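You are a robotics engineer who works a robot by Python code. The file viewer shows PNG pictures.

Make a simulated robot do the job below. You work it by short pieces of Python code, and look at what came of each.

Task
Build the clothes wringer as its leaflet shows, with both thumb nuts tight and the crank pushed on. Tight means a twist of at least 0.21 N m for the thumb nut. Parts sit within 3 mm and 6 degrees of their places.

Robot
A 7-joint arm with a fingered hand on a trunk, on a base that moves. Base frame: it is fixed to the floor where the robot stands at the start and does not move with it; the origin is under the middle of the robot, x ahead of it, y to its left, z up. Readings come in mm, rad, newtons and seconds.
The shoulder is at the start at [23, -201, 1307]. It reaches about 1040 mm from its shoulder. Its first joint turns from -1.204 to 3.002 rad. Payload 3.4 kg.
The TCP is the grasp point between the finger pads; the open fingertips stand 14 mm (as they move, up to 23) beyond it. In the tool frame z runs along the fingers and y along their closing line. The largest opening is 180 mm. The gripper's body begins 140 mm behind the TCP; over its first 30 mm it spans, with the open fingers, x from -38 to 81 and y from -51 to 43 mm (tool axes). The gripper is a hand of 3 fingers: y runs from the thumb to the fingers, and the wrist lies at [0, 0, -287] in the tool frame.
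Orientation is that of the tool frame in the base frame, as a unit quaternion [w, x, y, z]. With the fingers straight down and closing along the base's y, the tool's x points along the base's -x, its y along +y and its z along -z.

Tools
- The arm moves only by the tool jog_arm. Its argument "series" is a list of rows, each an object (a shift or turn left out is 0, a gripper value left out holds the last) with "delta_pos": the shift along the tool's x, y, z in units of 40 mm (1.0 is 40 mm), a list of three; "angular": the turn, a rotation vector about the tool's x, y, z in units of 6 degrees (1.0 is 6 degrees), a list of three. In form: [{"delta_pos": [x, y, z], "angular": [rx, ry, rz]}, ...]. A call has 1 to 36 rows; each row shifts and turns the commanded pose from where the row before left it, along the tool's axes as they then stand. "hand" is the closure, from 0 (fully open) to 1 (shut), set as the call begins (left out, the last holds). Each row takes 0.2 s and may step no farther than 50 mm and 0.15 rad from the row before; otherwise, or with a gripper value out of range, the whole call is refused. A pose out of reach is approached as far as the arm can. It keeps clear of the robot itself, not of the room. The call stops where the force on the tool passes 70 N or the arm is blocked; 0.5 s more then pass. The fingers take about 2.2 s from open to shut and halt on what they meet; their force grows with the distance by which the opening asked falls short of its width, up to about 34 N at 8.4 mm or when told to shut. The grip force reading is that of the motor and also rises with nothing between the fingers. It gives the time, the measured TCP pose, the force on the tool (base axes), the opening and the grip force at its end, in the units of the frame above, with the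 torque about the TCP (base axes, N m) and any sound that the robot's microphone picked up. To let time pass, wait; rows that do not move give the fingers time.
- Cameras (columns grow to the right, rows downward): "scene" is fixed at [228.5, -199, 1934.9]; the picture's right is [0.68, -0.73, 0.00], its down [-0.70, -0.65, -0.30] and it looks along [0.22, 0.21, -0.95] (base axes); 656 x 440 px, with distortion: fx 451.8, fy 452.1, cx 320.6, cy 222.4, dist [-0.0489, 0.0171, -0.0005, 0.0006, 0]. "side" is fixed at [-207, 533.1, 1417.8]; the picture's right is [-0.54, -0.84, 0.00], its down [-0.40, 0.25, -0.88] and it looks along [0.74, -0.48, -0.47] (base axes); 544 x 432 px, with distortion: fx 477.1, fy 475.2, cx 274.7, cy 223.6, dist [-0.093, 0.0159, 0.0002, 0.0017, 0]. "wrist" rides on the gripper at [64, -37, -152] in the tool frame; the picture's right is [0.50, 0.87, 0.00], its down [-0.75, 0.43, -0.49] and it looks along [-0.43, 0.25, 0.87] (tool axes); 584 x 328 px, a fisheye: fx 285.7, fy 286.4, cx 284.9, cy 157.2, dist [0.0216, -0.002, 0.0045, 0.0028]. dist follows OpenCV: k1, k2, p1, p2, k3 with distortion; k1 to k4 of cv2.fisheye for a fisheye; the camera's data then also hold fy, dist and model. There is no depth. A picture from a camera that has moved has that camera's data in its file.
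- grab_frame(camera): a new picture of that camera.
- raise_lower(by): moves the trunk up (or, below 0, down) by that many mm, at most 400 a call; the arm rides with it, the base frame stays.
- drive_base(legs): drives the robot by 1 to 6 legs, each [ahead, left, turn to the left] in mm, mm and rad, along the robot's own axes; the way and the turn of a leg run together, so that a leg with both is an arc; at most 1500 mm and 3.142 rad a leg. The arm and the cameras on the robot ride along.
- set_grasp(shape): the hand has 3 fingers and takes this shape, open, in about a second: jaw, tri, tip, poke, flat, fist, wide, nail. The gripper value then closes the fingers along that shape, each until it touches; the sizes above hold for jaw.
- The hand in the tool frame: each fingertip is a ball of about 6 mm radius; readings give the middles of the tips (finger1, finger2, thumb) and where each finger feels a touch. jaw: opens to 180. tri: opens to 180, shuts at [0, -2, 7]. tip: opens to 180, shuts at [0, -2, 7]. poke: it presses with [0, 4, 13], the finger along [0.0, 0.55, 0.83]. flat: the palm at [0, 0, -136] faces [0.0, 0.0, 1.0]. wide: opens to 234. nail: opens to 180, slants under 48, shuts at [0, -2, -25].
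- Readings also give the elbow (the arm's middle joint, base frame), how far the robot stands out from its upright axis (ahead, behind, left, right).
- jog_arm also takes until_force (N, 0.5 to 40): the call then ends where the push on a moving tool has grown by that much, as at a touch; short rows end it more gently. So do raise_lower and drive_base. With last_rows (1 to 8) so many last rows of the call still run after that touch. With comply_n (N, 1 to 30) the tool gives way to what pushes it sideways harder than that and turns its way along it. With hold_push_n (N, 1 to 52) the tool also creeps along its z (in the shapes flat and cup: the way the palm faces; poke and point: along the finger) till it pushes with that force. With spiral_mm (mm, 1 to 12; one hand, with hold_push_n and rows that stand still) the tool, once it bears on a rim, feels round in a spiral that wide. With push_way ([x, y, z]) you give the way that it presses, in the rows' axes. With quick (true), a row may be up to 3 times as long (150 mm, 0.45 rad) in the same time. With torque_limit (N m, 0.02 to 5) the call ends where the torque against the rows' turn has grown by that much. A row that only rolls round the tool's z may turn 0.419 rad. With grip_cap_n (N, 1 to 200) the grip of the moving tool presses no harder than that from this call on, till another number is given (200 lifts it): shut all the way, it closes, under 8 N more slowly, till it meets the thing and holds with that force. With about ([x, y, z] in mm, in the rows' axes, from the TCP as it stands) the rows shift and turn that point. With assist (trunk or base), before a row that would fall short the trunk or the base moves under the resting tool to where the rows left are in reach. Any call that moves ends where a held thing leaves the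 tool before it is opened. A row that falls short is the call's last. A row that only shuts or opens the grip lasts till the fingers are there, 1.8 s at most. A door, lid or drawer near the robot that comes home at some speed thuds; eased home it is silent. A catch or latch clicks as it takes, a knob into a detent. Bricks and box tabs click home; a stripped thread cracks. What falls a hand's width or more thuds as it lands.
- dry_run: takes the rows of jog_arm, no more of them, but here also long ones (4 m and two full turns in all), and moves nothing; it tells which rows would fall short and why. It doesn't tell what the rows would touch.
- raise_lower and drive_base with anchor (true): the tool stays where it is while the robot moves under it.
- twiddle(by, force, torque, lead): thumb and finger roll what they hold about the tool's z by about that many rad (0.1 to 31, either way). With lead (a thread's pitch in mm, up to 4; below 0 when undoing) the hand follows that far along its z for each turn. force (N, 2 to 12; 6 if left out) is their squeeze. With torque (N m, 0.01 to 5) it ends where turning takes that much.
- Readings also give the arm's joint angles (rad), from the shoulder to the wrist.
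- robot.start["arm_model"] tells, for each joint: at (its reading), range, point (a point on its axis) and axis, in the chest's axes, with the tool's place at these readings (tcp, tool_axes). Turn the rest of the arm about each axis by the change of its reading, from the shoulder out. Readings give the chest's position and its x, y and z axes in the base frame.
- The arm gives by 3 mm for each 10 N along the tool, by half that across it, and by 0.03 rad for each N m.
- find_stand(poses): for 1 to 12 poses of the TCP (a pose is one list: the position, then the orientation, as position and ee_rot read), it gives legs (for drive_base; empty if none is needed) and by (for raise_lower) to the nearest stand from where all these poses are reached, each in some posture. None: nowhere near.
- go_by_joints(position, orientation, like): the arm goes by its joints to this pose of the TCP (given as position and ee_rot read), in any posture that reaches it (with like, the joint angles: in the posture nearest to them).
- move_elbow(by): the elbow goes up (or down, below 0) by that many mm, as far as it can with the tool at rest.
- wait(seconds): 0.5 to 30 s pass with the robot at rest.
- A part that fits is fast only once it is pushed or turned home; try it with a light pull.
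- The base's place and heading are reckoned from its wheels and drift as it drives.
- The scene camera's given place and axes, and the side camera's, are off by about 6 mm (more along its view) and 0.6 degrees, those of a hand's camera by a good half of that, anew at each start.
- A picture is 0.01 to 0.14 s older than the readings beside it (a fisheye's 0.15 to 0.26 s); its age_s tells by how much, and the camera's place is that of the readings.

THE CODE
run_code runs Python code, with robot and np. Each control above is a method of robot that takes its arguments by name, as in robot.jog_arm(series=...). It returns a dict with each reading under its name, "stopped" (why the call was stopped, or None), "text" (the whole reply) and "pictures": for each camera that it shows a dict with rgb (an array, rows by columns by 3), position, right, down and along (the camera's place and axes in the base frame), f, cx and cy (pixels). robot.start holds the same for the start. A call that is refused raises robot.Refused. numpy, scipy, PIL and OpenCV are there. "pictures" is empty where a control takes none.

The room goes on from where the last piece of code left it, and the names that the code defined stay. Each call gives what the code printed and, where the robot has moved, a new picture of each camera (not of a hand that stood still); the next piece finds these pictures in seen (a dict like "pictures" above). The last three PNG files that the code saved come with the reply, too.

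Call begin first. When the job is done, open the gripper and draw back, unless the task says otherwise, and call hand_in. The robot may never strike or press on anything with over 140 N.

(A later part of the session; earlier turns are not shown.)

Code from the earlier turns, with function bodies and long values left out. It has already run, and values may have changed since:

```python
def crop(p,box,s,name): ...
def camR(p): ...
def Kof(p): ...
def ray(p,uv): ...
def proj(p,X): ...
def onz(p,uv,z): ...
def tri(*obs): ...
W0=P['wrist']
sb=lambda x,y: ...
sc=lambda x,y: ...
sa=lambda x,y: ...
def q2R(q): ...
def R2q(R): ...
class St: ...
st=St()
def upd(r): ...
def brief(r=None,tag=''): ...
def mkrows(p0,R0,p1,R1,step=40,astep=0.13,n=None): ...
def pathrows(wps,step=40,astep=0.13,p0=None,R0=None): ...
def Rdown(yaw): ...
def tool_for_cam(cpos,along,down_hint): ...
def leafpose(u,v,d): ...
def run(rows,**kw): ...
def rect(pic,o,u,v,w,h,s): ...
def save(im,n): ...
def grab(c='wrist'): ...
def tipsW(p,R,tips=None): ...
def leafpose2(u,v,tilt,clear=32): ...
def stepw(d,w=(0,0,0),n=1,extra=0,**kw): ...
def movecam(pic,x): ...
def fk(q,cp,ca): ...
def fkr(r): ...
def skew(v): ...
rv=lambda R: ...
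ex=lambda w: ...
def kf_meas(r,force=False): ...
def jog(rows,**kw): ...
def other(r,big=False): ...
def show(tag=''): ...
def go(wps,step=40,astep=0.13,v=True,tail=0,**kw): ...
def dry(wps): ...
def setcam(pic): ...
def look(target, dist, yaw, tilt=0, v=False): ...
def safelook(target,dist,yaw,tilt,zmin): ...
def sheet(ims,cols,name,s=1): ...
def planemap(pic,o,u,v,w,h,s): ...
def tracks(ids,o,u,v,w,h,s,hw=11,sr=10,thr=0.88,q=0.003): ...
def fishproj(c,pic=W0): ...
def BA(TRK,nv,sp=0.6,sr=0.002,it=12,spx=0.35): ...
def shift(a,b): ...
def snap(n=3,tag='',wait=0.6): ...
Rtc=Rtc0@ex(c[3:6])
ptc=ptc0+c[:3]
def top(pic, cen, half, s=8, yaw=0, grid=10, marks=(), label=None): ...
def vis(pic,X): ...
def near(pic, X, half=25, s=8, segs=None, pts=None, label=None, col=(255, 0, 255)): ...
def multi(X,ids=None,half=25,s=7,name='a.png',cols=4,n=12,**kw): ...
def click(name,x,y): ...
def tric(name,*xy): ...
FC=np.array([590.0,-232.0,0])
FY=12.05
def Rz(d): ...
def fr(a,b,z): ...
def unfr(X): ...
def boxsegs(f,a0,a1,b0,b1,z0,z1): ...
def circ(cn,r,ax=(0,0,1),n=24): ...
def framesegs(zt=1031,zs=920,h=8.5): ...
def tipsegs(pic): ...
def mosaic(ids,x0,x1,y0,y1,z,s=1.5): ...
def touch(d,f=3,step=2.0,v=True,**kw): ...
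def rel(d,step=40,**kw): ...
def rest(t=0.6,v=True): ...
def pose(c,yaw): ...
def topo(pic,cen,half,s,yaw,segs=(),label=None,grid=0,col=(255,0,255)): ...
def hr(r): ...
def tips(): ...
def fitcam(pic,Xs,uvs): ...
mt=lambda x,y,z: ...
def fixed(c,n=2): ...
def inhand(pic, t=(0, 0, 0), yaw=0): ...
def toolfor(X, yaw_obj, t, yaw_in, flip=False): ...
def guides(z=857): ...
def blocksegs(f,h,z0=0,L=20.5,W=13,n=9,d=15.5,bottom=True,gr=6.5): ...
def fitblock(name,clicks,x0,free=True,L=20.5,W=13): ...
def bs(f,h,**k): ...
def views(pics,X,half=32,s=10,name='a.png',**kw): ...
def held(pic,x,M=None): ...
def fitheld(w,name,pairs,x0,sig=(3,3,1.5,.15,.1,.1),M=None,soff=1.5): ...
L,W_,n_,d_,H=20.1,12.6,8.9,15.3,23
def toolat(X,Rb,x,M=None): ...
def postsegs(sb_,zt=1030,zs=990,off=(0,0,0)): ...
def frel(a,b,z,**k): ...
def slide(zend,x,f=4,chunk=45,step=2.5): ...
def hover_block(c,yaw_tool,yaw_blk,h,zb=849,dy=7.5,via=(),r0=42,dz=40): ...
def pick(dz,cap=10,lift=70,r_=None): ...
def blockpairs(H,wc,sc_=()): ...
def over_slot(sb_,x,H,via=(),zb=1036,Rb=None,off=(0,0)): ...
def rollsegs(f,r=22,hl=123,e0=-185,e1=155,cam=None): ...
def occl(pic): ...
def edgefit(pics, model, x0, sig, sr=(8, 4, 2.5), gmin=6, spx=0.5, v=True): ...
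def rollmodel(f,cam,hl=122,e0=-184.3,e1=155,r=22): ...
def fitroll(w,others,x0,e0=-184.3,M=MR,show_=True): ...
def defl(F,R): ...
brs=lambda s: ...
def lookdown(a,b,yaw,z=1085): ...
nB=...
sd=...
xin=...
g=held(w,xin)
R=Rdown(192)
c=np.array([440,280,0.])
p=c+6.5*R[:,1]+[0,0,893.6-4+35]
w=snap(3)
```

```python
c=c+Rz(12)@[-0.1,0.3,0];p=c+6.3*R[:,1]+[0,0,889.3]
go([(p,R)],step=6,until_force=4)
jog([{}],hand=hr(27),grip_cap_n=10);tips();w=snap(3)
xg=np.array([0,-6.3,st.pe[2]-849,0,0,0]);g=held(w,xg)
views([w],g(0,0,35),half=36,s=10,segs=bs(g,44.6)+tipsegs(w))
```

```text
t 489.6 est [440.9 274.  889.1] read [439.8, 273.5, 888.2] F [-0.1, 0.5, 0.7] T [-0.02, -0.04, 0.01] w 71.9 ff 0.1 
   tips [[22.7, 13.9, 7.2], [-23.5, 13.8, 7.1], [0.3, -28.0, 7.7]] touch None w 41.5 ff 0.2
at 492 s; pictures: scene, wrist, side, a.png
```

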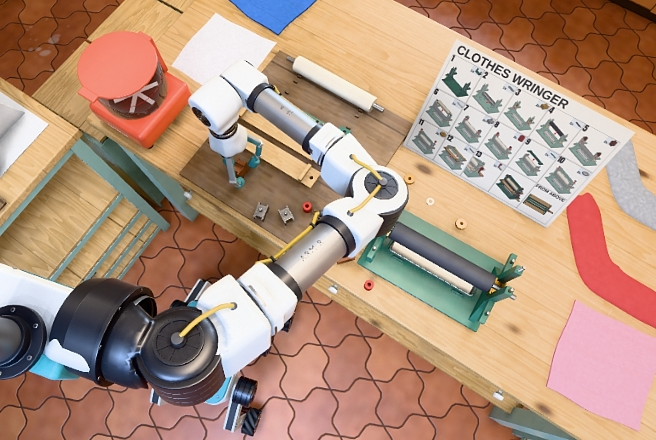

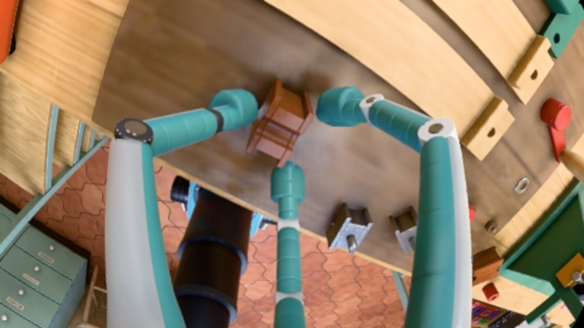

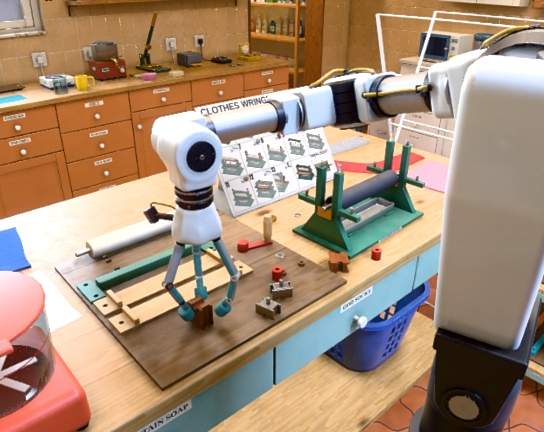

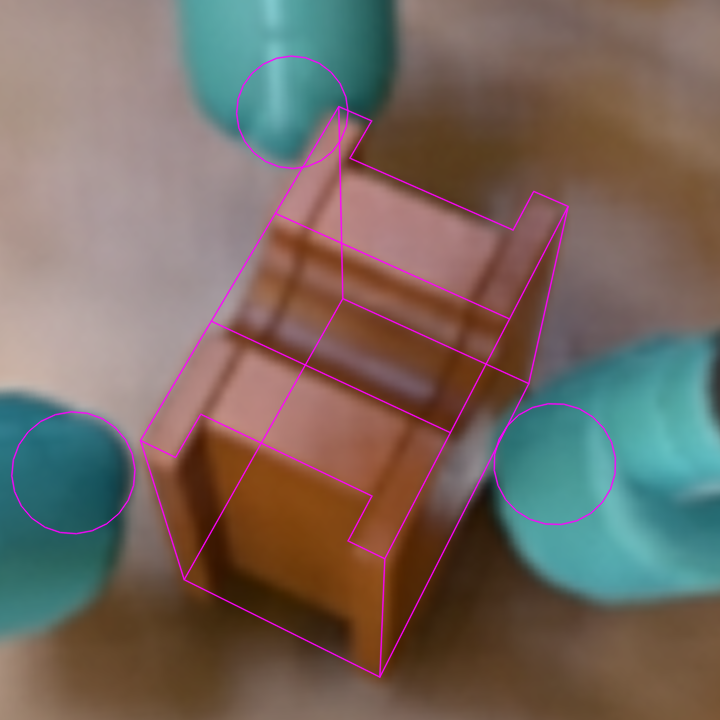

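```python
rel(st.Re@[0.8,0,0]);jog([{}],hand=1,grip_cap_n=10);rest();tips()
w=snap(3);g=held(w,xg)
views([w,fixed('side',3)],g(0,0,30),half=36,s=9,segs=bs(g,44.6))
```

```text
t 492.1 est [441.7 274.2 889.1] read [440.0, 273.3, 888.0] F [0.0, 0.5, 0.3] T [-0.01, 0.0, 0.04] w 41.5 ff 0.0 
rest t 493.8 est [441.9 274.1 889.1] read [442.8, 273.9, 889.3] F [0.0, 1.0, -0.1] T [-0.02, 0.0, -0.01] w 30.1 ff 6.8 
    > touch: [[10.9, 5.1, 6.3], [-12.8, 5.7, 6.0], [-0.6, -19.8, 7.6]]
   tips [[11.1, 10.0, 5.9], [-13.1, 9.8, 5.8], [0.3, -23.4, 7.6]] touch [[10.9, 5.1, 6.3], [-12.8, 5.7, 6.0], [-0.6, -19.8, 7.6]] w 30.1 ff 6.8
at 494 s; pictures: scene, wrist, side, a.png
```

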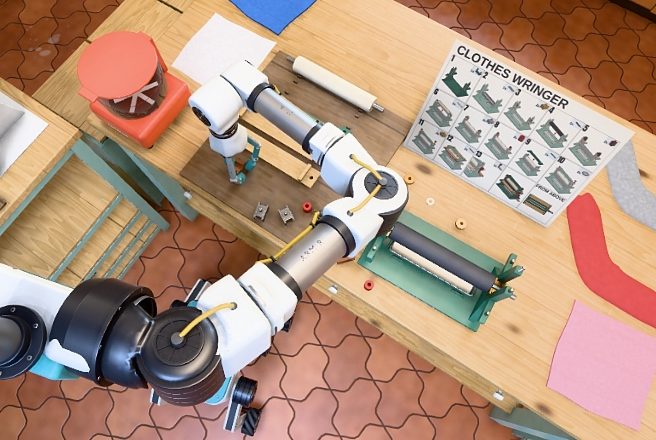

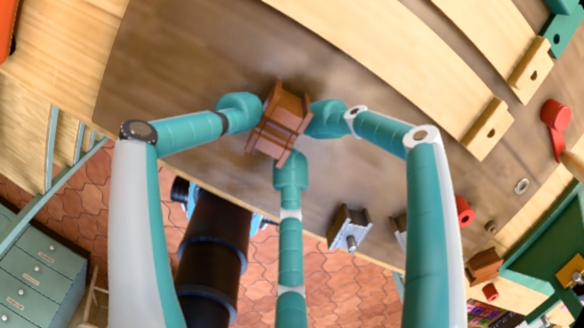

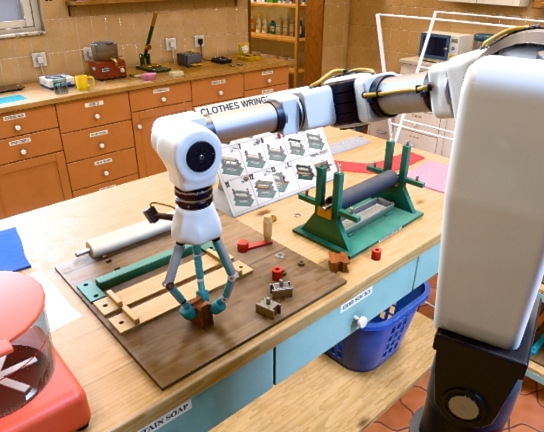

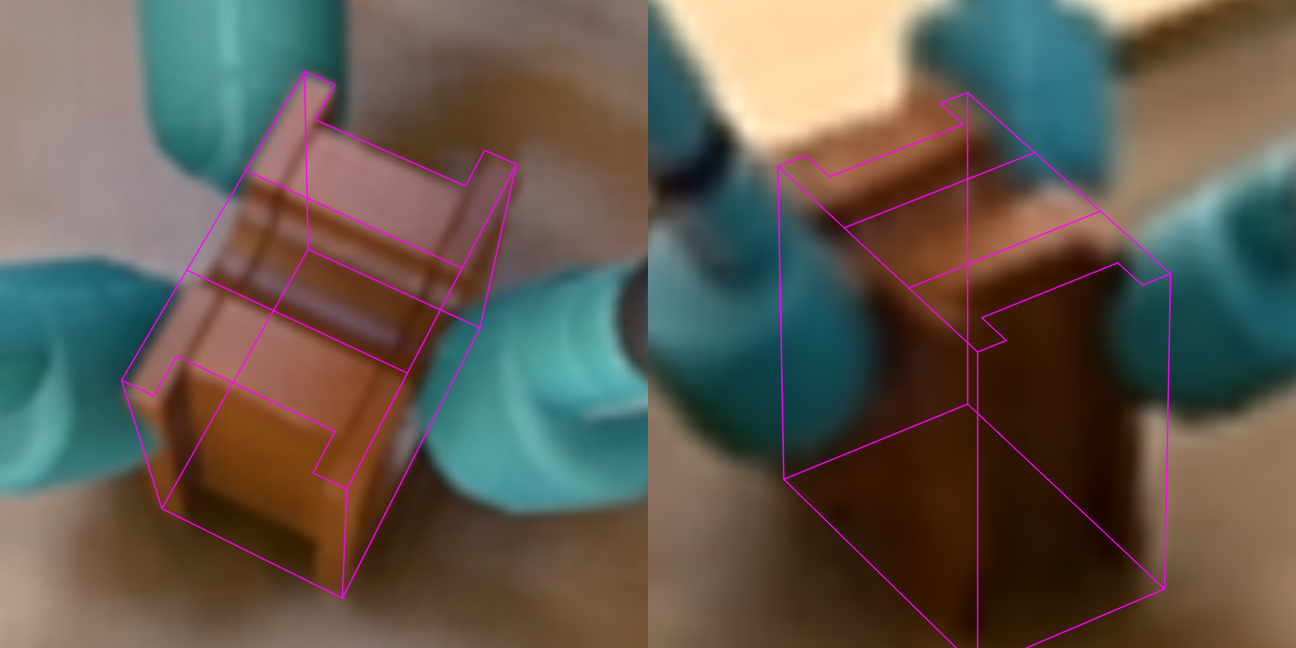

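```python
def sub(p,q,n): return list(np.linspace(np.array(p,float),np.array(q,float),n+1))
def blockmodel(f,H,groove=True):
    E=[((-L,-W_,H),(-L,-n_,H),1),((-L,n_,H),(-L,W_,H),1),((-d_,-7,H),(-d_,7,H),6),((d_,-7,H),(d_,7,H),6),
       ((-19,-W_,H),(-8,-W_,H),4),((8,-W_,H),(19,-W_,H),4),((-19.5,n_,H),(-16,n_,H),2),((-19.5,-n_,H),(-16,-n_,H),2),
       ((L,W_,2),(L,W_,H-3),4),((L,n_,1),(L,n_,7),3),((L,-n_,1),(L,-n_,7),3),((d_,-5,0),(d_,3,0),4),((L,n_+.7,0),(L,W_-.7,0),2),((L,-W_+.7,0),(L,-n_-.7,0),2),
       ((-L,W_,H-1),(-L,W_,H*0.45),3),((19,W_,0),(10,W_,0),4),((L,-W_,1),(L,-W_,min(H*0.4,12)),3)]
    return [sub(f(*p),f(*q),n) for p,q,n in E]
def autoblock(w,x0,H,sd=None):
    x=edgefit([w],lambda x,p:blockmodel(held(w,x),H),x0,[2,2,0.7,.06,.04,.04],sr=(4,2.5,1.5),gmin=3,spx=0.3)
    print('t',x[:3].round(2),'deg',np.degrees(x[3:]).round(1));g=held(w,x)
    views([w]+([sd] if sd is not None else []),g(0,0,H*0.65),half=36,s=10,segs=bs(g,H));return x
rel([0,0,10],step=4,v=False);rel([0,0,60],step=20);tips()
w=snap(4);xin=autoblock(w,[0,-6,39,-0.03,0,0],44.6,fixed('side',3))
```

```text
t 496.7 est [442.  273.9 958.9] read [442.7, 273.8, 958.4] F [-0.7, 0.3, -0.8] T [-0.01, 0.01, -0.03] w 30.9 ff 7.0 
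    > touch: [[12.0, 4.6, 5.9], [-13.3, 6.0, 6.1], [0.4, -19.6, 7.1]]
   tips [[12.2, 9.5, 6.4], [-13.1, 9.8, 5.8], [0.3, -23.4, 7.6]] touch [[12.0, 4.6, 5.9], [-13.3, 6.0, 6.1], [0.4, -19.6, 7.1]] w 30.9 ff 7.0
n [45] med px 0.2
t [ 0.12 -6.09 39.2 ] deg [-1.6 -1.3 -1.3]
at 497 s; pictures: scene, wrist, side, a.png
```

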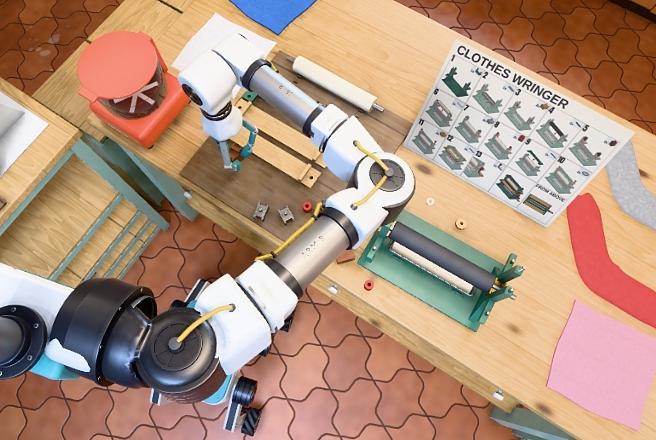

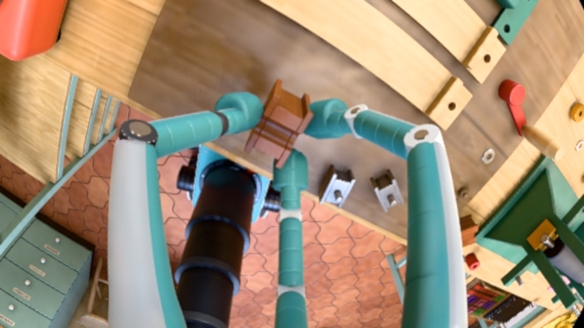

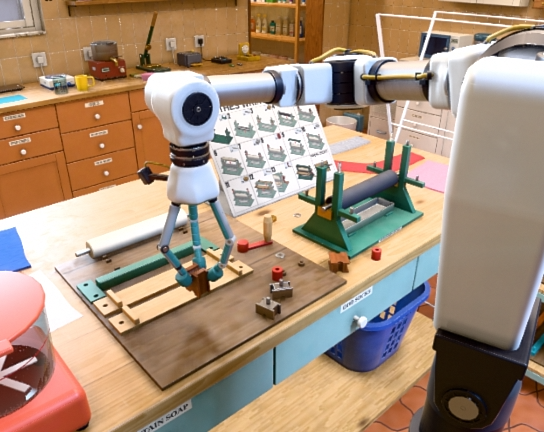

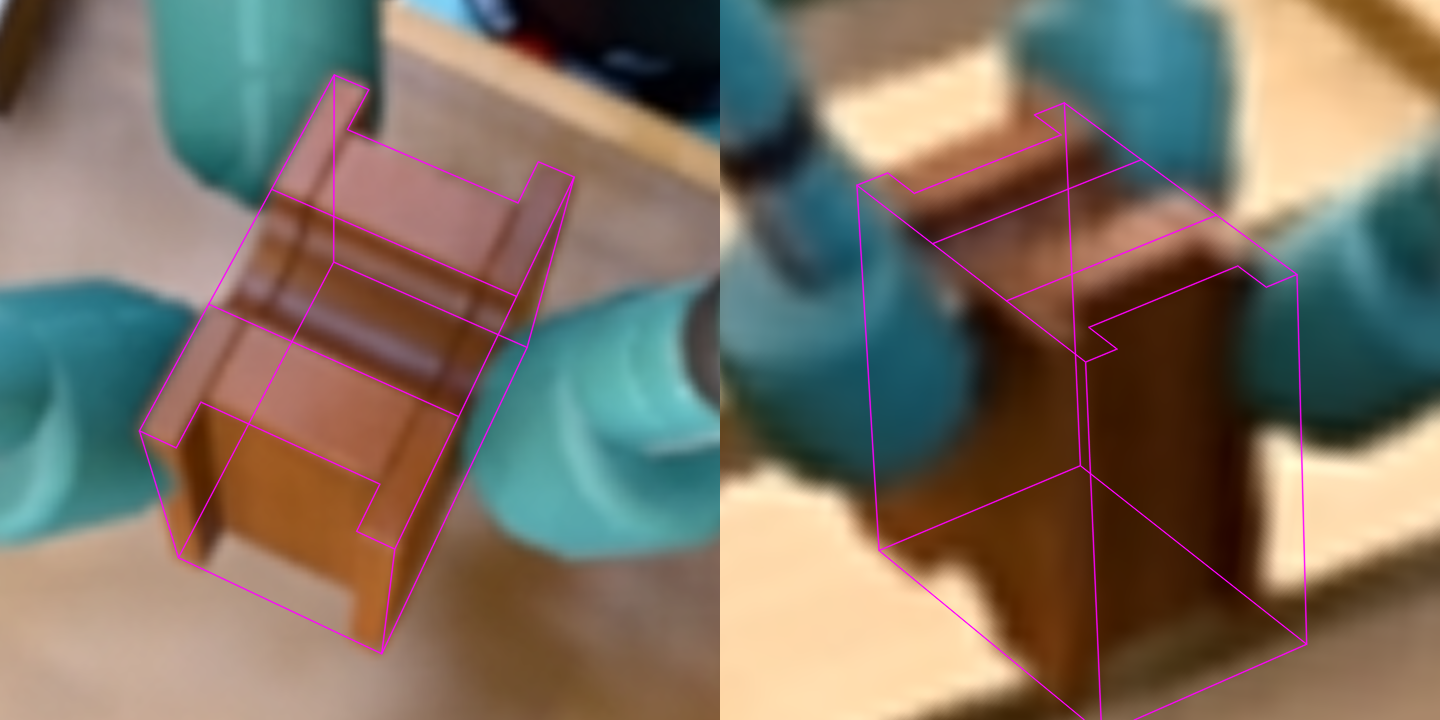

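```python
w=over_slot(1,xin,44.6,via=[([480,120,1130],None)],zb=1034)
xin2=autoblock(w,xin,44.6);g=held(w,xin2);print(unfr(g(0,0,0)),unfr(g(0,0,44)))
views([w,fixed('side',3)],fr(0,138,1045),half=45,s=8,segs=bs(g,44.6)[:1]+bs(g,44.6)[3:]+postsegs(1))
```

```text
every row is in reach
 t 500.5 est [ 561.8 -104.1 1126.4] read [562.0, -104.2, 1126.4] F [-1.1, -0.3, -0.7] T [0.0, 0.01, -0.01] w 31.0 ff 7.3 
    > touch: [[12.2, 3.9, 5.9], [-12.4, 5.8, 6.1], [-0.9, -20.3, 6.5]]
 t 503.1 est [ 560.8 -104.2 1072.6] read [558.9, -103.9, 1071.6] F [-0.4, 0.1, -0.3] T [-0.01, 0.02, -0.05] w 31.0 ff 6.9 
    > touch: [[11.9, 5.0, 5.7], [-12.8, 5.4, 5.7], [-0.2, -19.8, 6.7]]
n [34] med px 0.17
t [ 0.81 -6.13 39.66] deg [-1.6 -0.6 -2. ]
[  -0.025  138.277 1033.164] [  -0.609  138.297 1077.16 ]
at 504 s; pictures: scene, wrist, side, a.png
```

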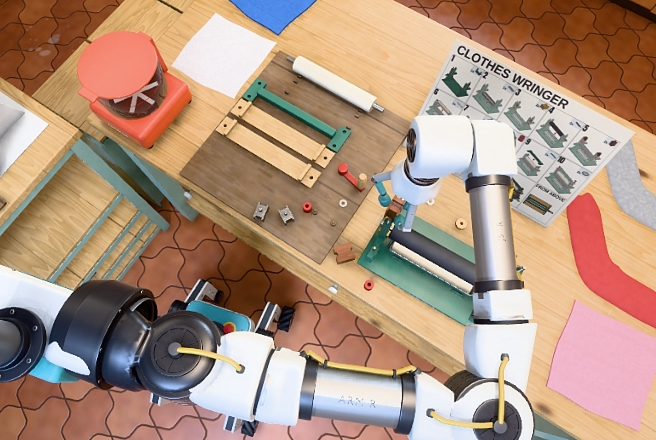

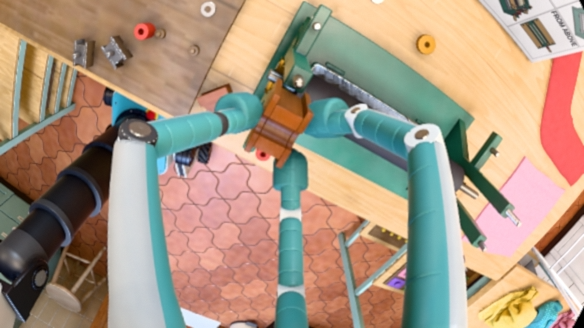

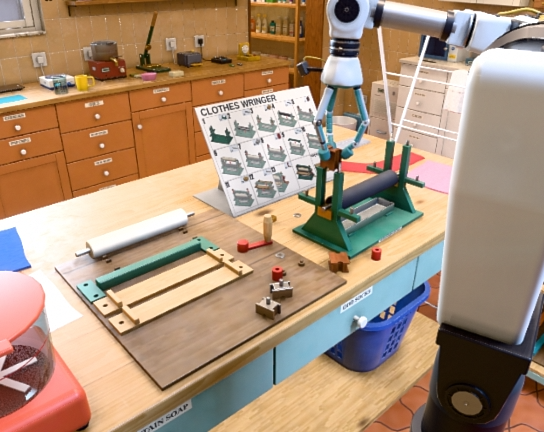

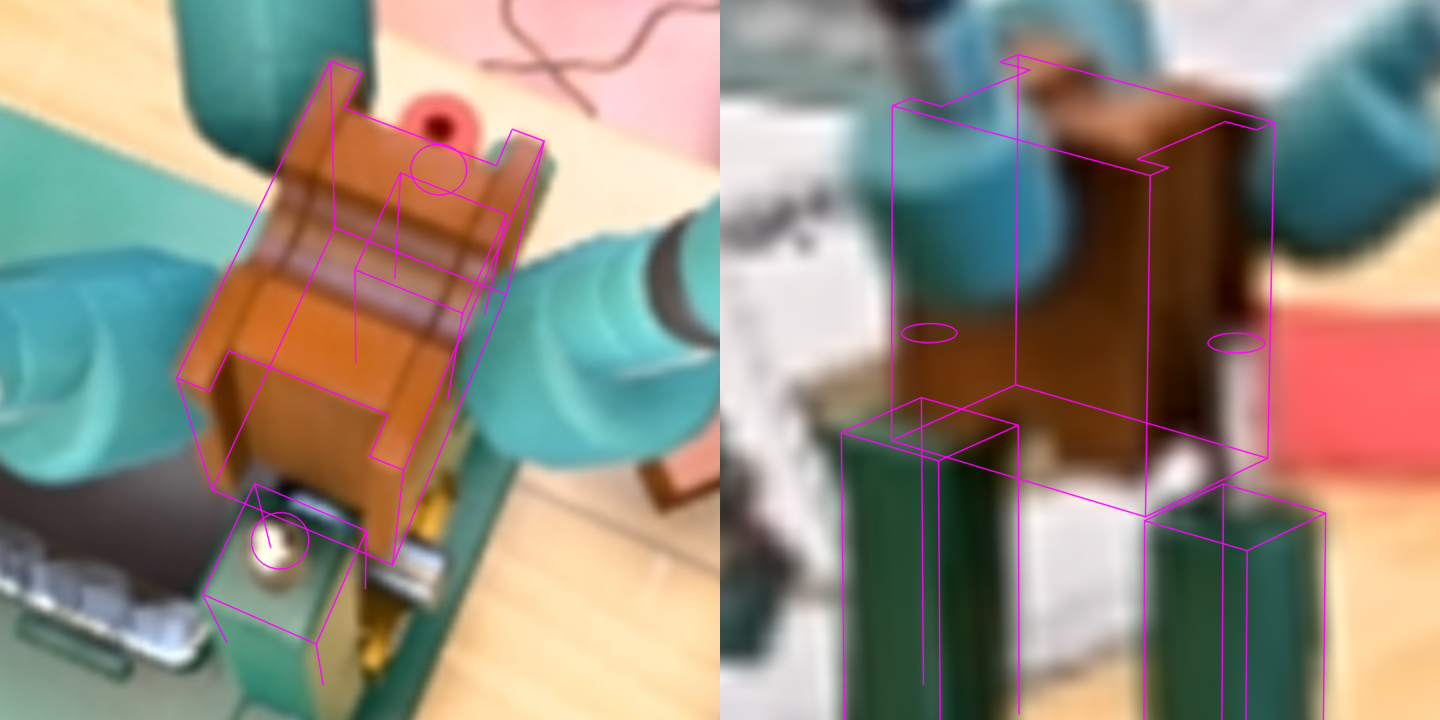

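```python
xin=(xin+xin2)/2
frel(0.4,-0.5,0)
r=touch([0,0,-16],2.5,1.0)
w=snap(2);g=held(w,xin)
views([w,fixed('side')],g(0,0,25),half=45,s=8,segs=bs(g,44.6)[:1]+bs(g,44.6)[3:]+postsegs(1))
```

```text
t 504.2 est [ 561.2 -104.6 1072.4] read [560.8, -104.5, 1071.9] F [0.7, -0.8, -0.6] T [-0.03, 0.0, -0.02] w 31.0 ff 6.6 
    > touch: [[12.3, 5.6, 5.8], [-13.4, 6.5, 6.1], [-0.1, -20.3, 7.1]]
touch t 507.8 est [ 561.3 -104.3 1056.5] read [561.8, -103.0, 1056.5] F [-0.1, -1.8, 0.4] T [-0.01, -0.01, 0.03] w 31.0 ff 6.7 
    > touch: [[12.0, 5.0, 5.7], [-12.7, 6.2, 6.0], [-0.3, -19.8, 6.8]]
at 508 s; pictures: scene, wrist, side, a.png
```

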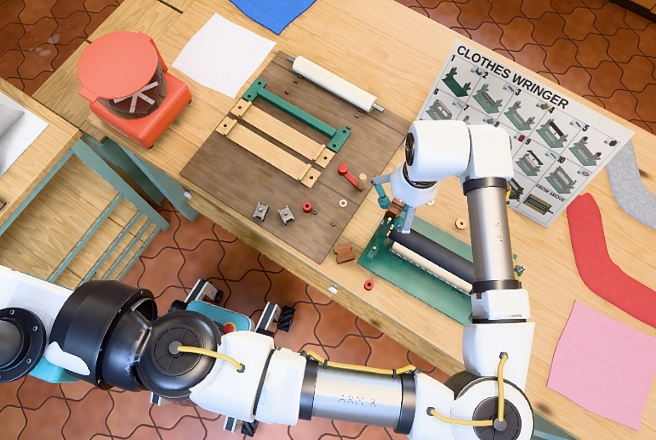

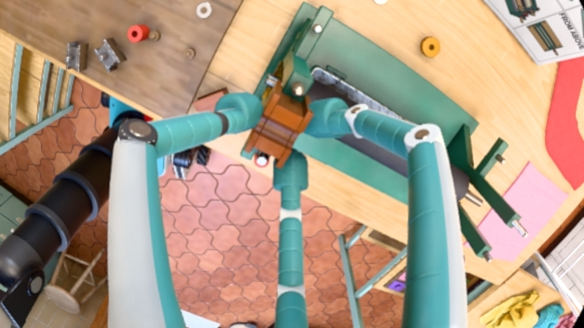

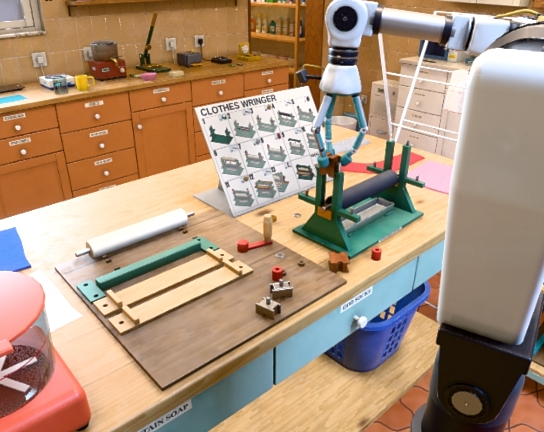

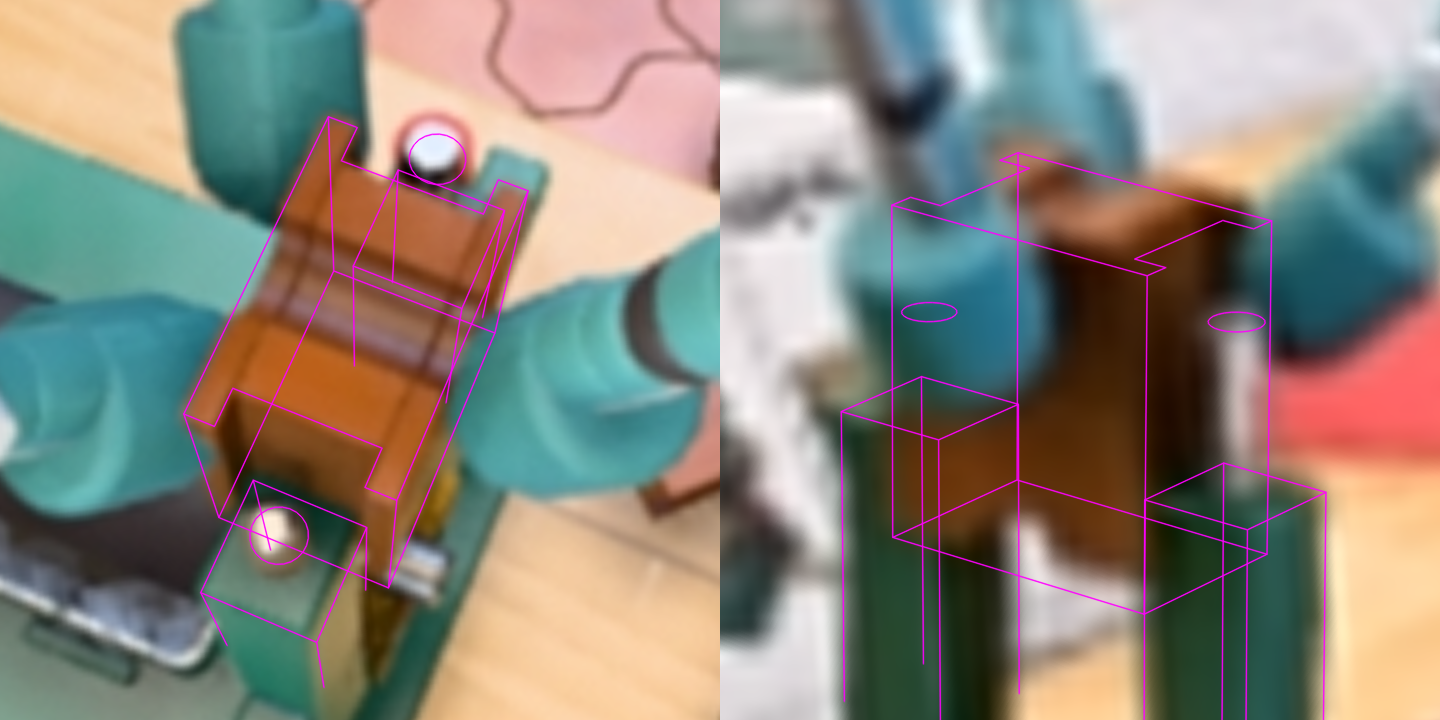

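```python
r=slide(966,xin,f=3.5)
if not r['stopped']:
    frel(0,0.6,0);r=slide(933,xin,f=3.5,step=1.2)
tips();w=snap(2);g=held(w,xin)
views([w,fixed('side')],g(0,0,25),half=45,s=8,segs=bs(g,44.6)[:1]+bs(g,44.6)[3:])
```

```text
t 512.5 est [ 561.4 -104.3 1011.2] read [562.0, -104.6, 1009.9] F [-0.1, 0.7, -0.5] T [0.03, -0.02, -0.04] w 31.2 ff 7.3 
    > touch: [[12.7, 4.7, 6.6], [-14.5, 5.9, 6.1], [-0.3, -20.3, 6.8]]
   part at [  0.2 138.  972. ]
 t 513.5 est [ 561.4 -104.5 1005.3] read [561.2, -105.5, 1005.7] F [-0.9, -0.7, 0.8] T [-0.02, 0.04, 0.01] w 31.2 ff 7.1 
    > touch: [[11.3, 5.0, 7.1], [-13.9, 5.6, 5.6], [0.0, -18.9, 7.4]]
   part at [  0.2 137.8 966.1]
 t 513.8 est [ 561.3 -104.  1005.3] read [561.2, -105.5, 1005.5] F [-1.9, -0.7, -1.2] T [0.0, 0.0, 0.02] w 31.2 ff 6.7 
    > touch: [[11.7, 5.1, 6.7], [-13.5, 6.3, 6.2], [-0.3, -20.4, 6.3]]
 t 520.0 est [ 561.9 -103.6  975.8] read [562.6, -103.7, 975.9] F [0.3, -2.6, 0.6] T [-0.06, -0.02, 0.0] w 31.0 ff 9.8 STOP:stopped in row 28: the force on the tool changed by as much as was asked; the commanded pose now lies on the row's line, as far along as the tool got
    > touch: [[12.1, 5.9, 6.0], [-12.7, 6.3, 5.8], [0.2, -20.4, 6.4]]
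   part at [  0.9 138.6 936.6]
   tips [[12.2, 9.5, 6.4], [-12.7, 9.5, 6.1], [0.8, -22.7, 7.2]] touch [[12.1, 5.9, 6.0], [-12.7, 6.3, 5.8], [0.2, -20.4, 6.4]] w 31.0 ff 9.8
at 521 s; pictures: scene, wrist, side, a.png
```

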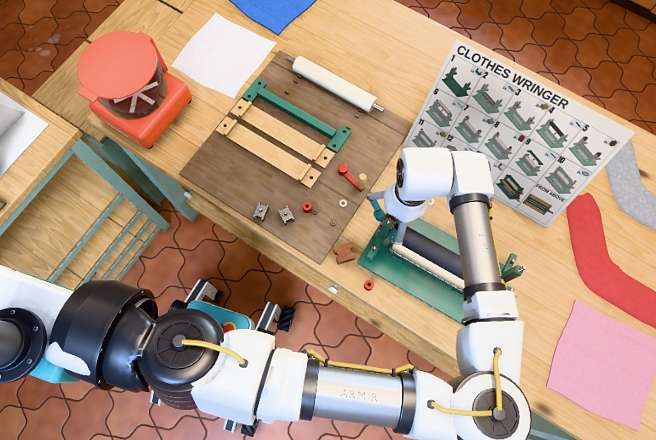

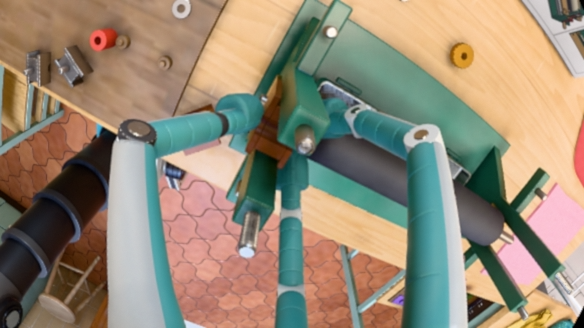

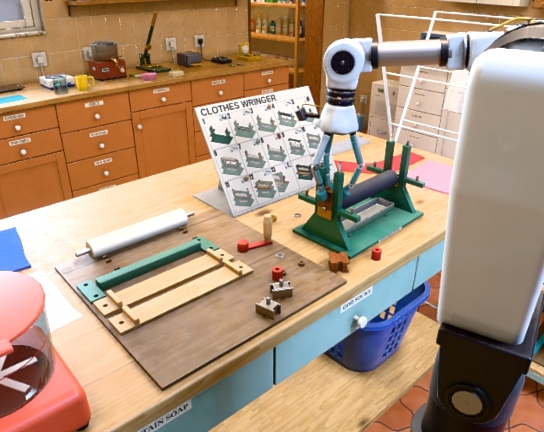

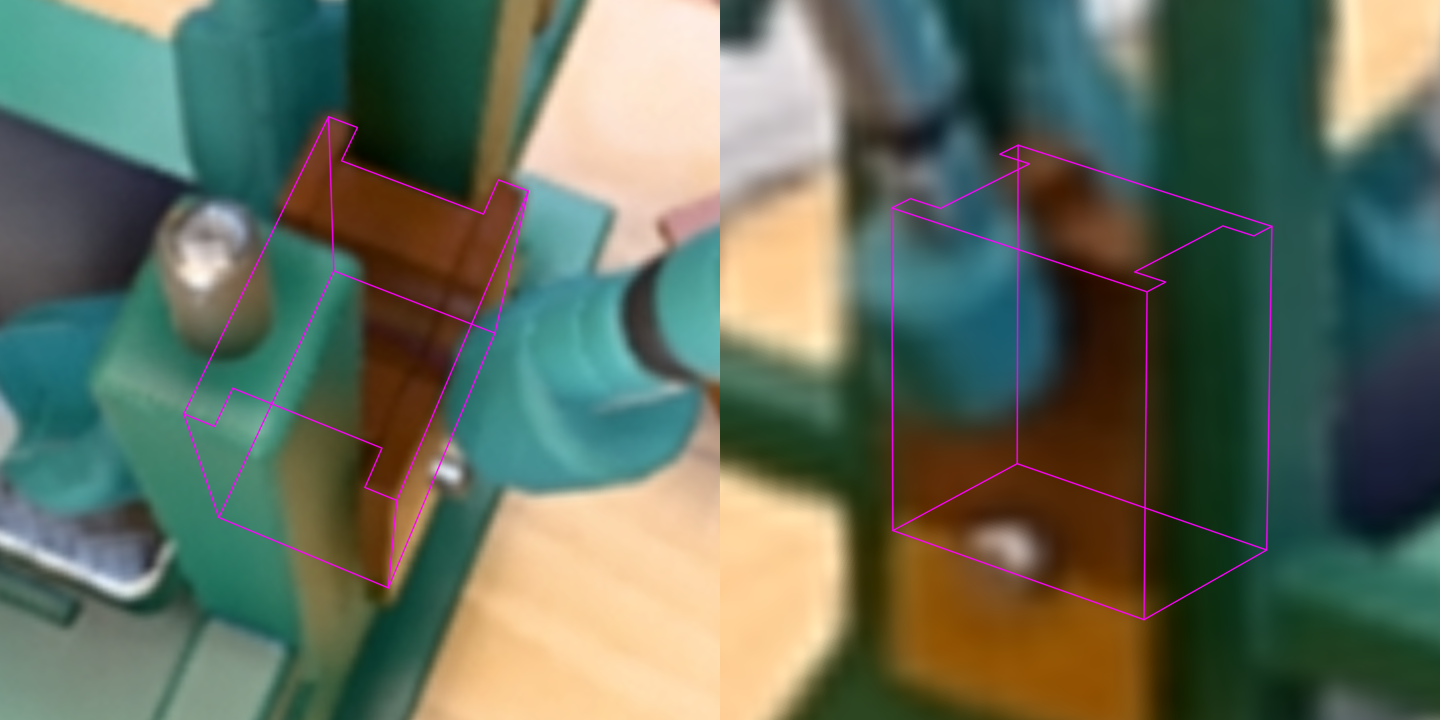

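```python
jog([{}],hand=hr(36));tips()
rel([0,0,60],step=10,until_force=5,v=False);rel([0,0,70],step=20,until_force=5)
cam={'position':ptc,'right':Rtc[:,0],'down':Rtc[:,1],'along':Rtc[:,2],**{k:W0[k] for k in('f','fy','cx','cy','dist','model')}}
for nm,uv in [('r96 kn',(97,124)),('r58 kn',(97,125)),('r58 d',(178,100)),('r42 kn',(113,127)),('r42 d',(197,107)),('r23 kn',(135,130)),('r23 d',(220,122)),('nail18 kn',(75,123)),('nail18 d',(200,141))]:
    d=ray(cam,uv);print(nm,(ptc+d*(6-ptc[0])/d[0]).round(0))
```

```text
tips [[31.7, 18.5, 6.4], [-32.4, 19.0, 7.1], [-0.3, -37.3, 7.6]] touch None w 60.8 ff 0.0
 t 528.2 est [ 561.4 -103.2 1105. ] read [560.6, -104.0, 1104.5] F [0.0, 0.3, 0.6] T [0.0, -0.03, 0.01] w 60.5 ff 0.1 
r96 kn [  6. -78. -81.]
r58 kn [  6. -78. -81.]
r58 d [  6. -63. -36.]
r42 kn [  6. -73. -78.]
r42 d [  6. -53. -33.]
r23 kn [  6. -66. -74.]
r23 d [  6. -40. -37.]
nail18 kn [  6. -84. -86.]
nail18 d [  6. -44. -61.]
at 528 s; pictures: scene, wrist, side
```

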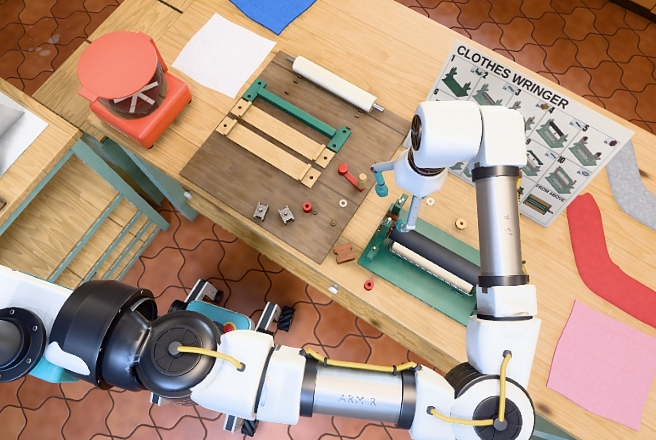

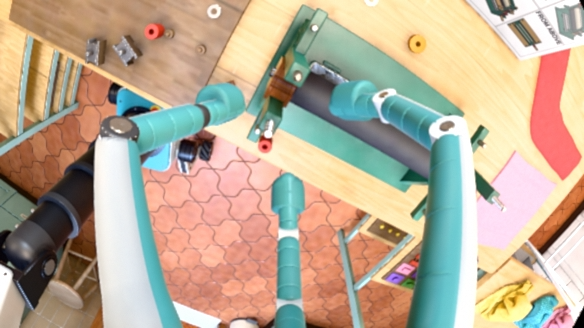

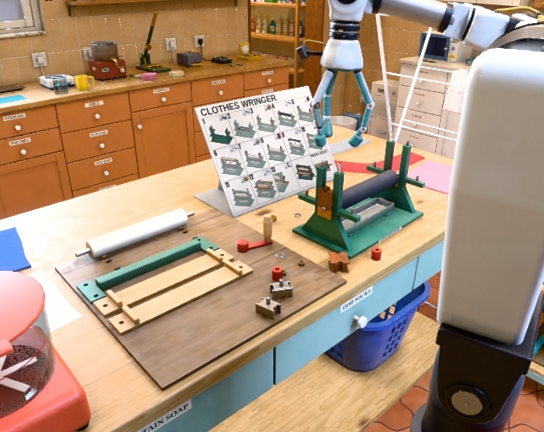

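```python
def handpts(r):
    ip=lambda v:np.interp(r,[6,23,42,58,96],v)
    J=[(r,7,6),(ip([30,40,53,63,88]),ip([-28,-33,-33,-36,-36]),7.5),(ip([58,66,73,78,78]),ip([-70,-74,-78,-81,-81]),9),(36,-140,9)]
    o=[]
    for an in(30,150,270):
        u=np.array([np.cos(np.radians(an)),np.sin(np.radians(an)),0])
        for A,B in zip(J[:-1],J[1:]):
            for t in np.linspace(0,1,10):
                q=np.array(A)*(1-t)+np.array(B)*t;o.append(np.r_[u*q[0]+[0,0,q[1]],q[2]])
    for an in range(0,360,30):
        for z in(-146,-165,-185): o.append([42*np.cos(np.radians(an)),42*np.sin(np.radians(an)),z,8])
    o+=[[66,-40,-168,24],[0,0,-220,42],[0,0,-287,62]]
    return np.array(o)
OB={}
def addbox(n,c,yaw,a,b,z): OB[n]=(np.array([c[0],c[1],0.]),Rz(yaw),np.array([a[0],b[0],z[0]],float),np.array([a[1],b[1],z[1]],float))
addbox('plate',FC,FY,(-85,85),(-156,156),(843,852))
for s in(-1,1):
    bb=(s*138-8,s*138+8)
    for k,(hw,z1) in enumerate(((75,862),(66,875),(57,888),(48,901),(40,916))): addbox(f'side{s}{k}',FC,FY,(-hw,hw),bb,(852,z1))
    addbox(f'posts{s}',FC,FY,(-32.5,32.5),bb,(916,1030));addbox(f'arms{s}',FC,FY,(-88,88),(s*138-6,s*138+6),(935,948))
    for t in(-1,1):
        addbox(f'pin{s}{t}',fr(t*66,s*138,0),FY,(-4,4),(-4,4),(948,959));addbox(f'stud{s}{t}',fr(t*24.5,s*138,0),FY,(-4,4),(-4,4),(1030,1053))
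addbox('table',(800,0),9.5,(-410,300),(-900,900),(800,843.3));addbox('mat',(405.7,-31),10,(0,455),(0,438),(843,849))
addbox('greyA',(399,165),20,(-21,21),(-13,13),(849,883));addbox('greyB',(436,112),80,(-21,21),(-13,13),(849,883))
addbox('red1',(485,88),0,(-10,10),(-10,10),(849,873));addbox('red2',(446,-151),0,(-10,10),(-10,10),(843,867))
addbox('handle',(620,25),0,(-11,11),(-11,11),(849,927));addbox('proc',(399,612),10,(-110,110),(-105,110),(843,1045))
def clear(p,R,r,skip=(),n=3):
    Hh=handpts(r);X=p+Hh[:,:3]@R.T;o=[]
    for k,(c,Q,lo,hi) in OB.items():
        if any(k.startswith(s) for s in skip): continue
        Y=(X-c)@Q;d=np.linalg.norm(np.maximum(np.maximum(lo-Y,Y-hi),0),axis=1)-Hh[:,3];o.append((round(float(d.min()),1),k,int(d.argmin())))
    return sorted(o)[:n]
Rx=lambda d:ex([np.radians(d),0,0]);Ry=lambda d:ex([0,np.radians(d),0])
cB=np.array([nB[0],nB[1],855.8]);Rp=Rdown(239.07)@Rx(-8);pp=cB-5*Rdown(239.07)[:,1];pp[2]=843.3+18.5
print(pp,Rp[:,2],clear(pp,Rp,34,n=5),clear(pp+[0,0,40],Rp,34),clear(pp,Rp,22))
Mb=Rp.T@np.array([Rz(59.07)[:,0],[0,0,-1],Rz(59.07)[:,1]]).T  # block a,b,c axes in the tool
tb=Rp.T@(cB-pp);print(Mb,tb,np.linalg.det(Mb))
for yaw in (110,130,150,170,190,210):
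    R=Rdown(yaw)@Rx(70);pc=np.array([420,290,849+25])-R@tb
    print(yaw,pc.round(),(pc-287*R[:,2]).round(),clear(pc,R,33),dry([(pp+[0,0,120],Rp),([420,250,980],Rdown(yaw)),(pc+[0,0,80],R),(pc,R)]).split('\nfing')[0][:200])
```

```text
[459.883 -54.283 861.8  ] [ 0.119 -0.072 -0.99 ] [(0.8, 'table', 60), (4.8, 'mat', 61), (11.4, 'plate', 30), (15.3, 'arms1', 47), (24.5, 'side10', 31)] [(13.2, 'arms1', 42), (30.6, 'pin1-1', 42), (36.6, 'mat', 60)] [(2.5, 'table', 60), (12.2, 'mat', 61), (14.8, 'arms1', 48)]
[[ 1.     0.    -0.   ]
 [-0.    -0.139 -0.99 ]
 [-0.     0.99  -0.139]] [-0.     4.116  6.637] 0.9999999999999993
110 [415. 288. 880.] [162. 196. 978.] [(7.2, 'mat', 0), (12.9, 'table', 0), (28.2, 'greyA', 19)] every row is in reach
130 [416. 287. 880.] [210. 114. 978.] [(1.4, 'greyA', 19), (7.2, 'mat', 0), (12.9, 'table', 0)] would fall short: row 9, 10 (row 9: joint 3, 5 at its end (1 is at the shoulder); short by 2.0 mm and 0.07 rad; another posture of the arm reaches the last pose; with assist the robot looks for a plac
150 [418. 286. 880.] [283.  52. 978.] [(-9.0, 'greyA', 22), (7.2, 'mat', 0), (12.9, 'table', 0)] every row is in reach
170 [419. 285. 880.] [372.  20. 978.] [(6.3, 'greyA', 99), (7.2, 'mat', 0), (10.1, 'greyB', 96)] every row is in reach
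190 [421. 285. 880.] [468.  20. 978.] [(-5.7, 'greyA', 53), (0.9, 'greyB', 99), (7.2, 'mat', 0)] every row is in reach
210 [422. 286. 880.] [557.  52. 978.] [(-9.0, 'greyA', 49), (7.2, 'mat', 0), (12.7, 'handle', 128)] every row is in reach
at 528 s; pictures: scene, wrist, side
```

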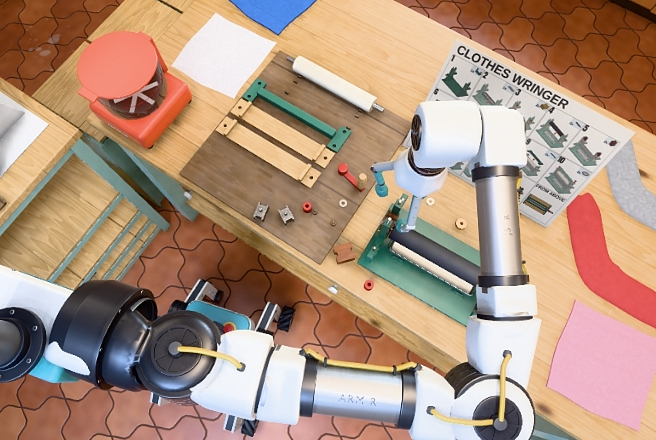

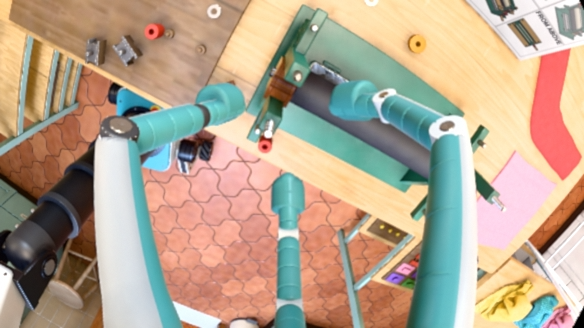

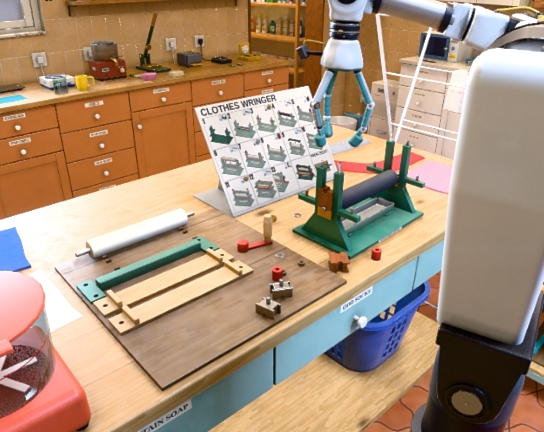

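```python
for dz in range(0,200,20): print(dz,clear(pp+[0,0,dz],Rp,34,skip=('table','mat'),n=1),end=' ')
print()
for c_,yaw in (((425,350),140),((425,350),150),((430,360),160),((440,340),110)):
    R=Rdown(yaw)@Rx(70);pc=np.array([*c_,849+25])-R@tb
    print(c_,yaw,(pc-287*R[:,2]).round(),clear(pc,R,33,skip=('table',)),dry([(pp+[0,0,120],Rp),([420,250,980],Rdown(yaw)),(pc+[0,0,80],R),(pc,R)]).split('\nfing')[0][:200])
go([(pp+[-20,20,230],Rp),(pp+[-10,10,100],Rp)],hand=hr(34));go([(pp+[0,0,35],Rp)],step=10,until_force=4)
w=snap(3)
def lying(c,yaw):
    Q=np.array([Rz(yaw)[:,0],[0,0,-1],Rz(yaw)[:,1]]).T;c=np.array(c,float);return lambda a,b,z:c+Q@np.array([a,b,z-22.3])
views([w],cB,half=42,s=9,segs=bs(lying(cB,59.07),44.6)+bs(lying(cB,59.07),0)[:1]+tipsegs(w))
```

```text
0 [(11.4, 'plate', 30)] 20 [(13.3, 'arms1', 43)] 40 [(13.2, 'arms1', 42)] 60 [(14.6, 'arms1', 37)] 80 [(16.9, 'arms1', 33)] 100 [(20.7, 'arms1', 30)] 120 [(32.5, 'arms1', 30)] 140 [(47.3, 'pin1-1', 30)] 160 [(62.1, 'posts1', 30)] 180 [(62.5, 'posts1', 30)] 
(425, 350) 140 [249. 140. 978.] [(7.2, 'mat', 0), (45.1, 'greyA', 94), (94.9, 'greyB', 126)] would fall short: row 9, 10 (row 9: joint 5 at its end (1 is at the shoulder); short by 25.0 mm and 0.314 rad; another posture of the arm reaches the last pose; with assist the robot looks for a place
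(425, 350) 150 [288. 112. 978.] [(7.2, 'mat', 0), (25.2, 'greyA', 97), (74.3, 'greyB', 94)] every row is in reach
(430, 360) 160 [336. 102. 978.] [(7.2, 'mat', 0), (16.0, 'greyA', 97), (53.5, 'greyB', 95)] every row is in reach
(440, 340) 110 [182. 246. 978.] [(7.2, 'mat', 0), (68.1, 'greyA', 19), (116.9, 'proc', 49)] every row is in reach
 t 530.9 est [450.3 -44.4 962.3] read [450.8, -44.6, 962.9] F [0.6, 0.0, 0.5] T [0.04, 0.03, -0.04] w 54.9 ff 0.1 
 t 534.1 est [460.2 -54.1 896.7] read [460.7, -53.9, 896.6] F [0.1, -0.8, 0.0] T [0.02, 0.0, -0.03] w 54.9 ff 0.1
at 535 s; pictures: scene, wrist, side, a.png
```

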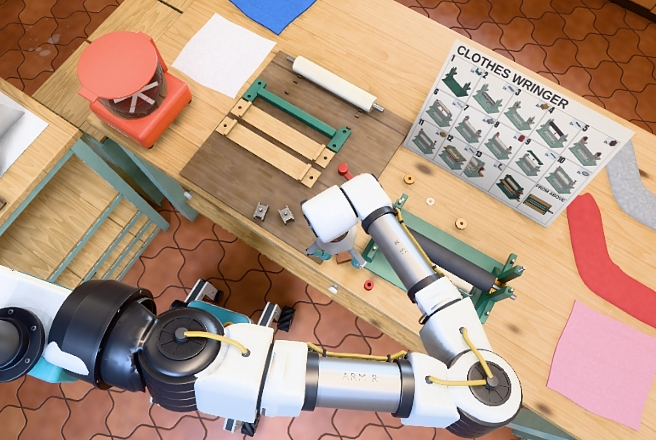

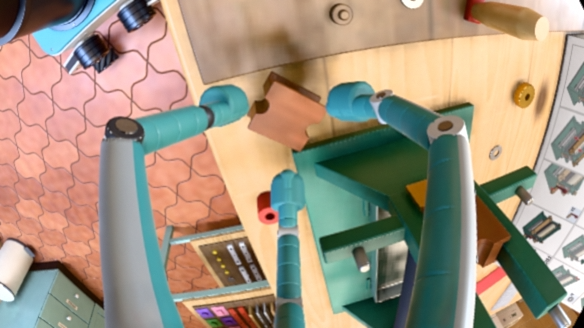

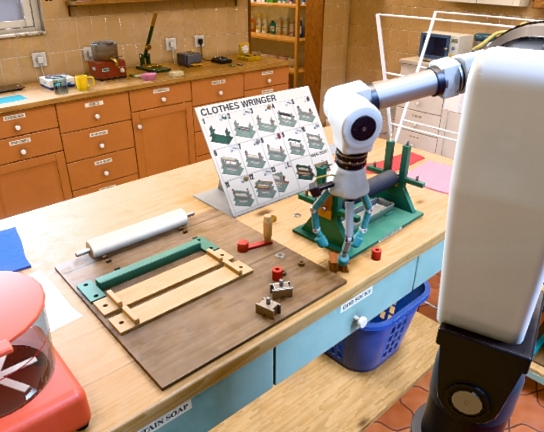

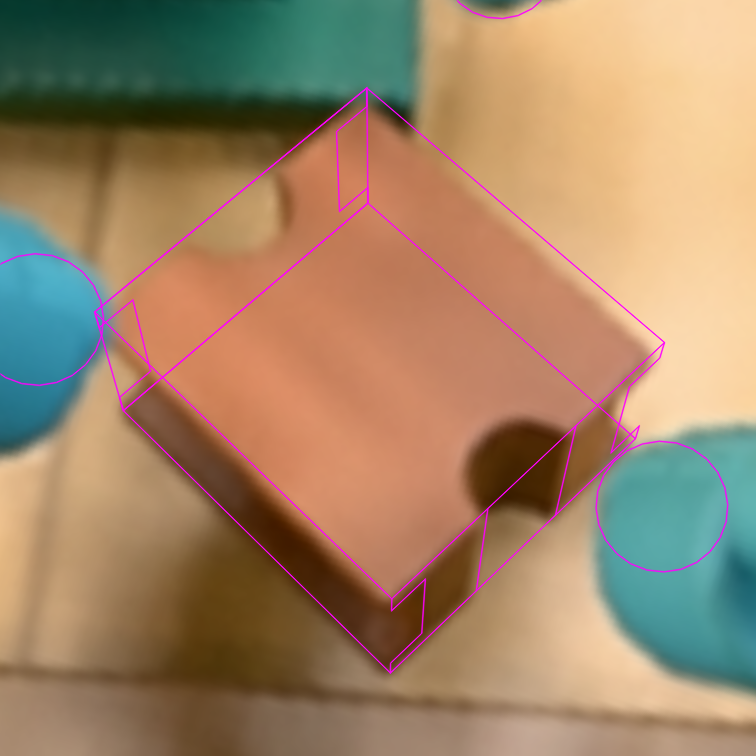

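```python
r=go([(pp+[0,0,6],Rp)],step=4,until_force=3);tips()
if not r['stopped']:
    r=touch([0,0,-12],2.5,0.8);tips()
    for t in st.r['fingertips']: print(st.pe+st.Re@np.array(t))
    if st.r.get('touch'): print([None if t is None else (st.pe+st.Re@np.array(t)).round(1) for t in st.r['touch']])
```

```text
t 536.9 est [460.2 -54.1 867.8] read [461.0, -53.5, 867.9] F [-0.5, 0.9, 0.6] T [-0.03, 0.01, -0.04] w 54.9 ff 0.1 
   tips [[30.0, 17.7, 6.7], [-29.8, 16.6, 7.1], [-0.4, -33.7, 8.3]] touch None w 54.9 ff 0.1
touch t 540.2 est [459.8 -54.9 859.4] read [459.4, -55.6, 859.4] F [1.6, -1.6, -0.1] T [0.03, 0.0, 0.02] w 56.2 ff 0.0 STOP:stopped in row 14: the force on the tool changed by as much as was asked; the commanded pose now lies on the row's line, as far along as the tool got
    > touch: [-, -, [3.8, -43.0, 3.6]]
   tips [[30.0, 17.7, 6.7], [-29.8, 16.6, 7.1], [0.3, -34.0, 6.9]] touch [None, None, [3.8, -43.0, 3.6]] w 56.2 ff 0.0
[491.041 -38.616 855.239]
[459.416 -89.379 854.68 ]
[431.886 -37.789 847.824]
[None, None, array([425.6, -30. , 849.8])]
at 540 s; pictures: scene, wrist, side
```

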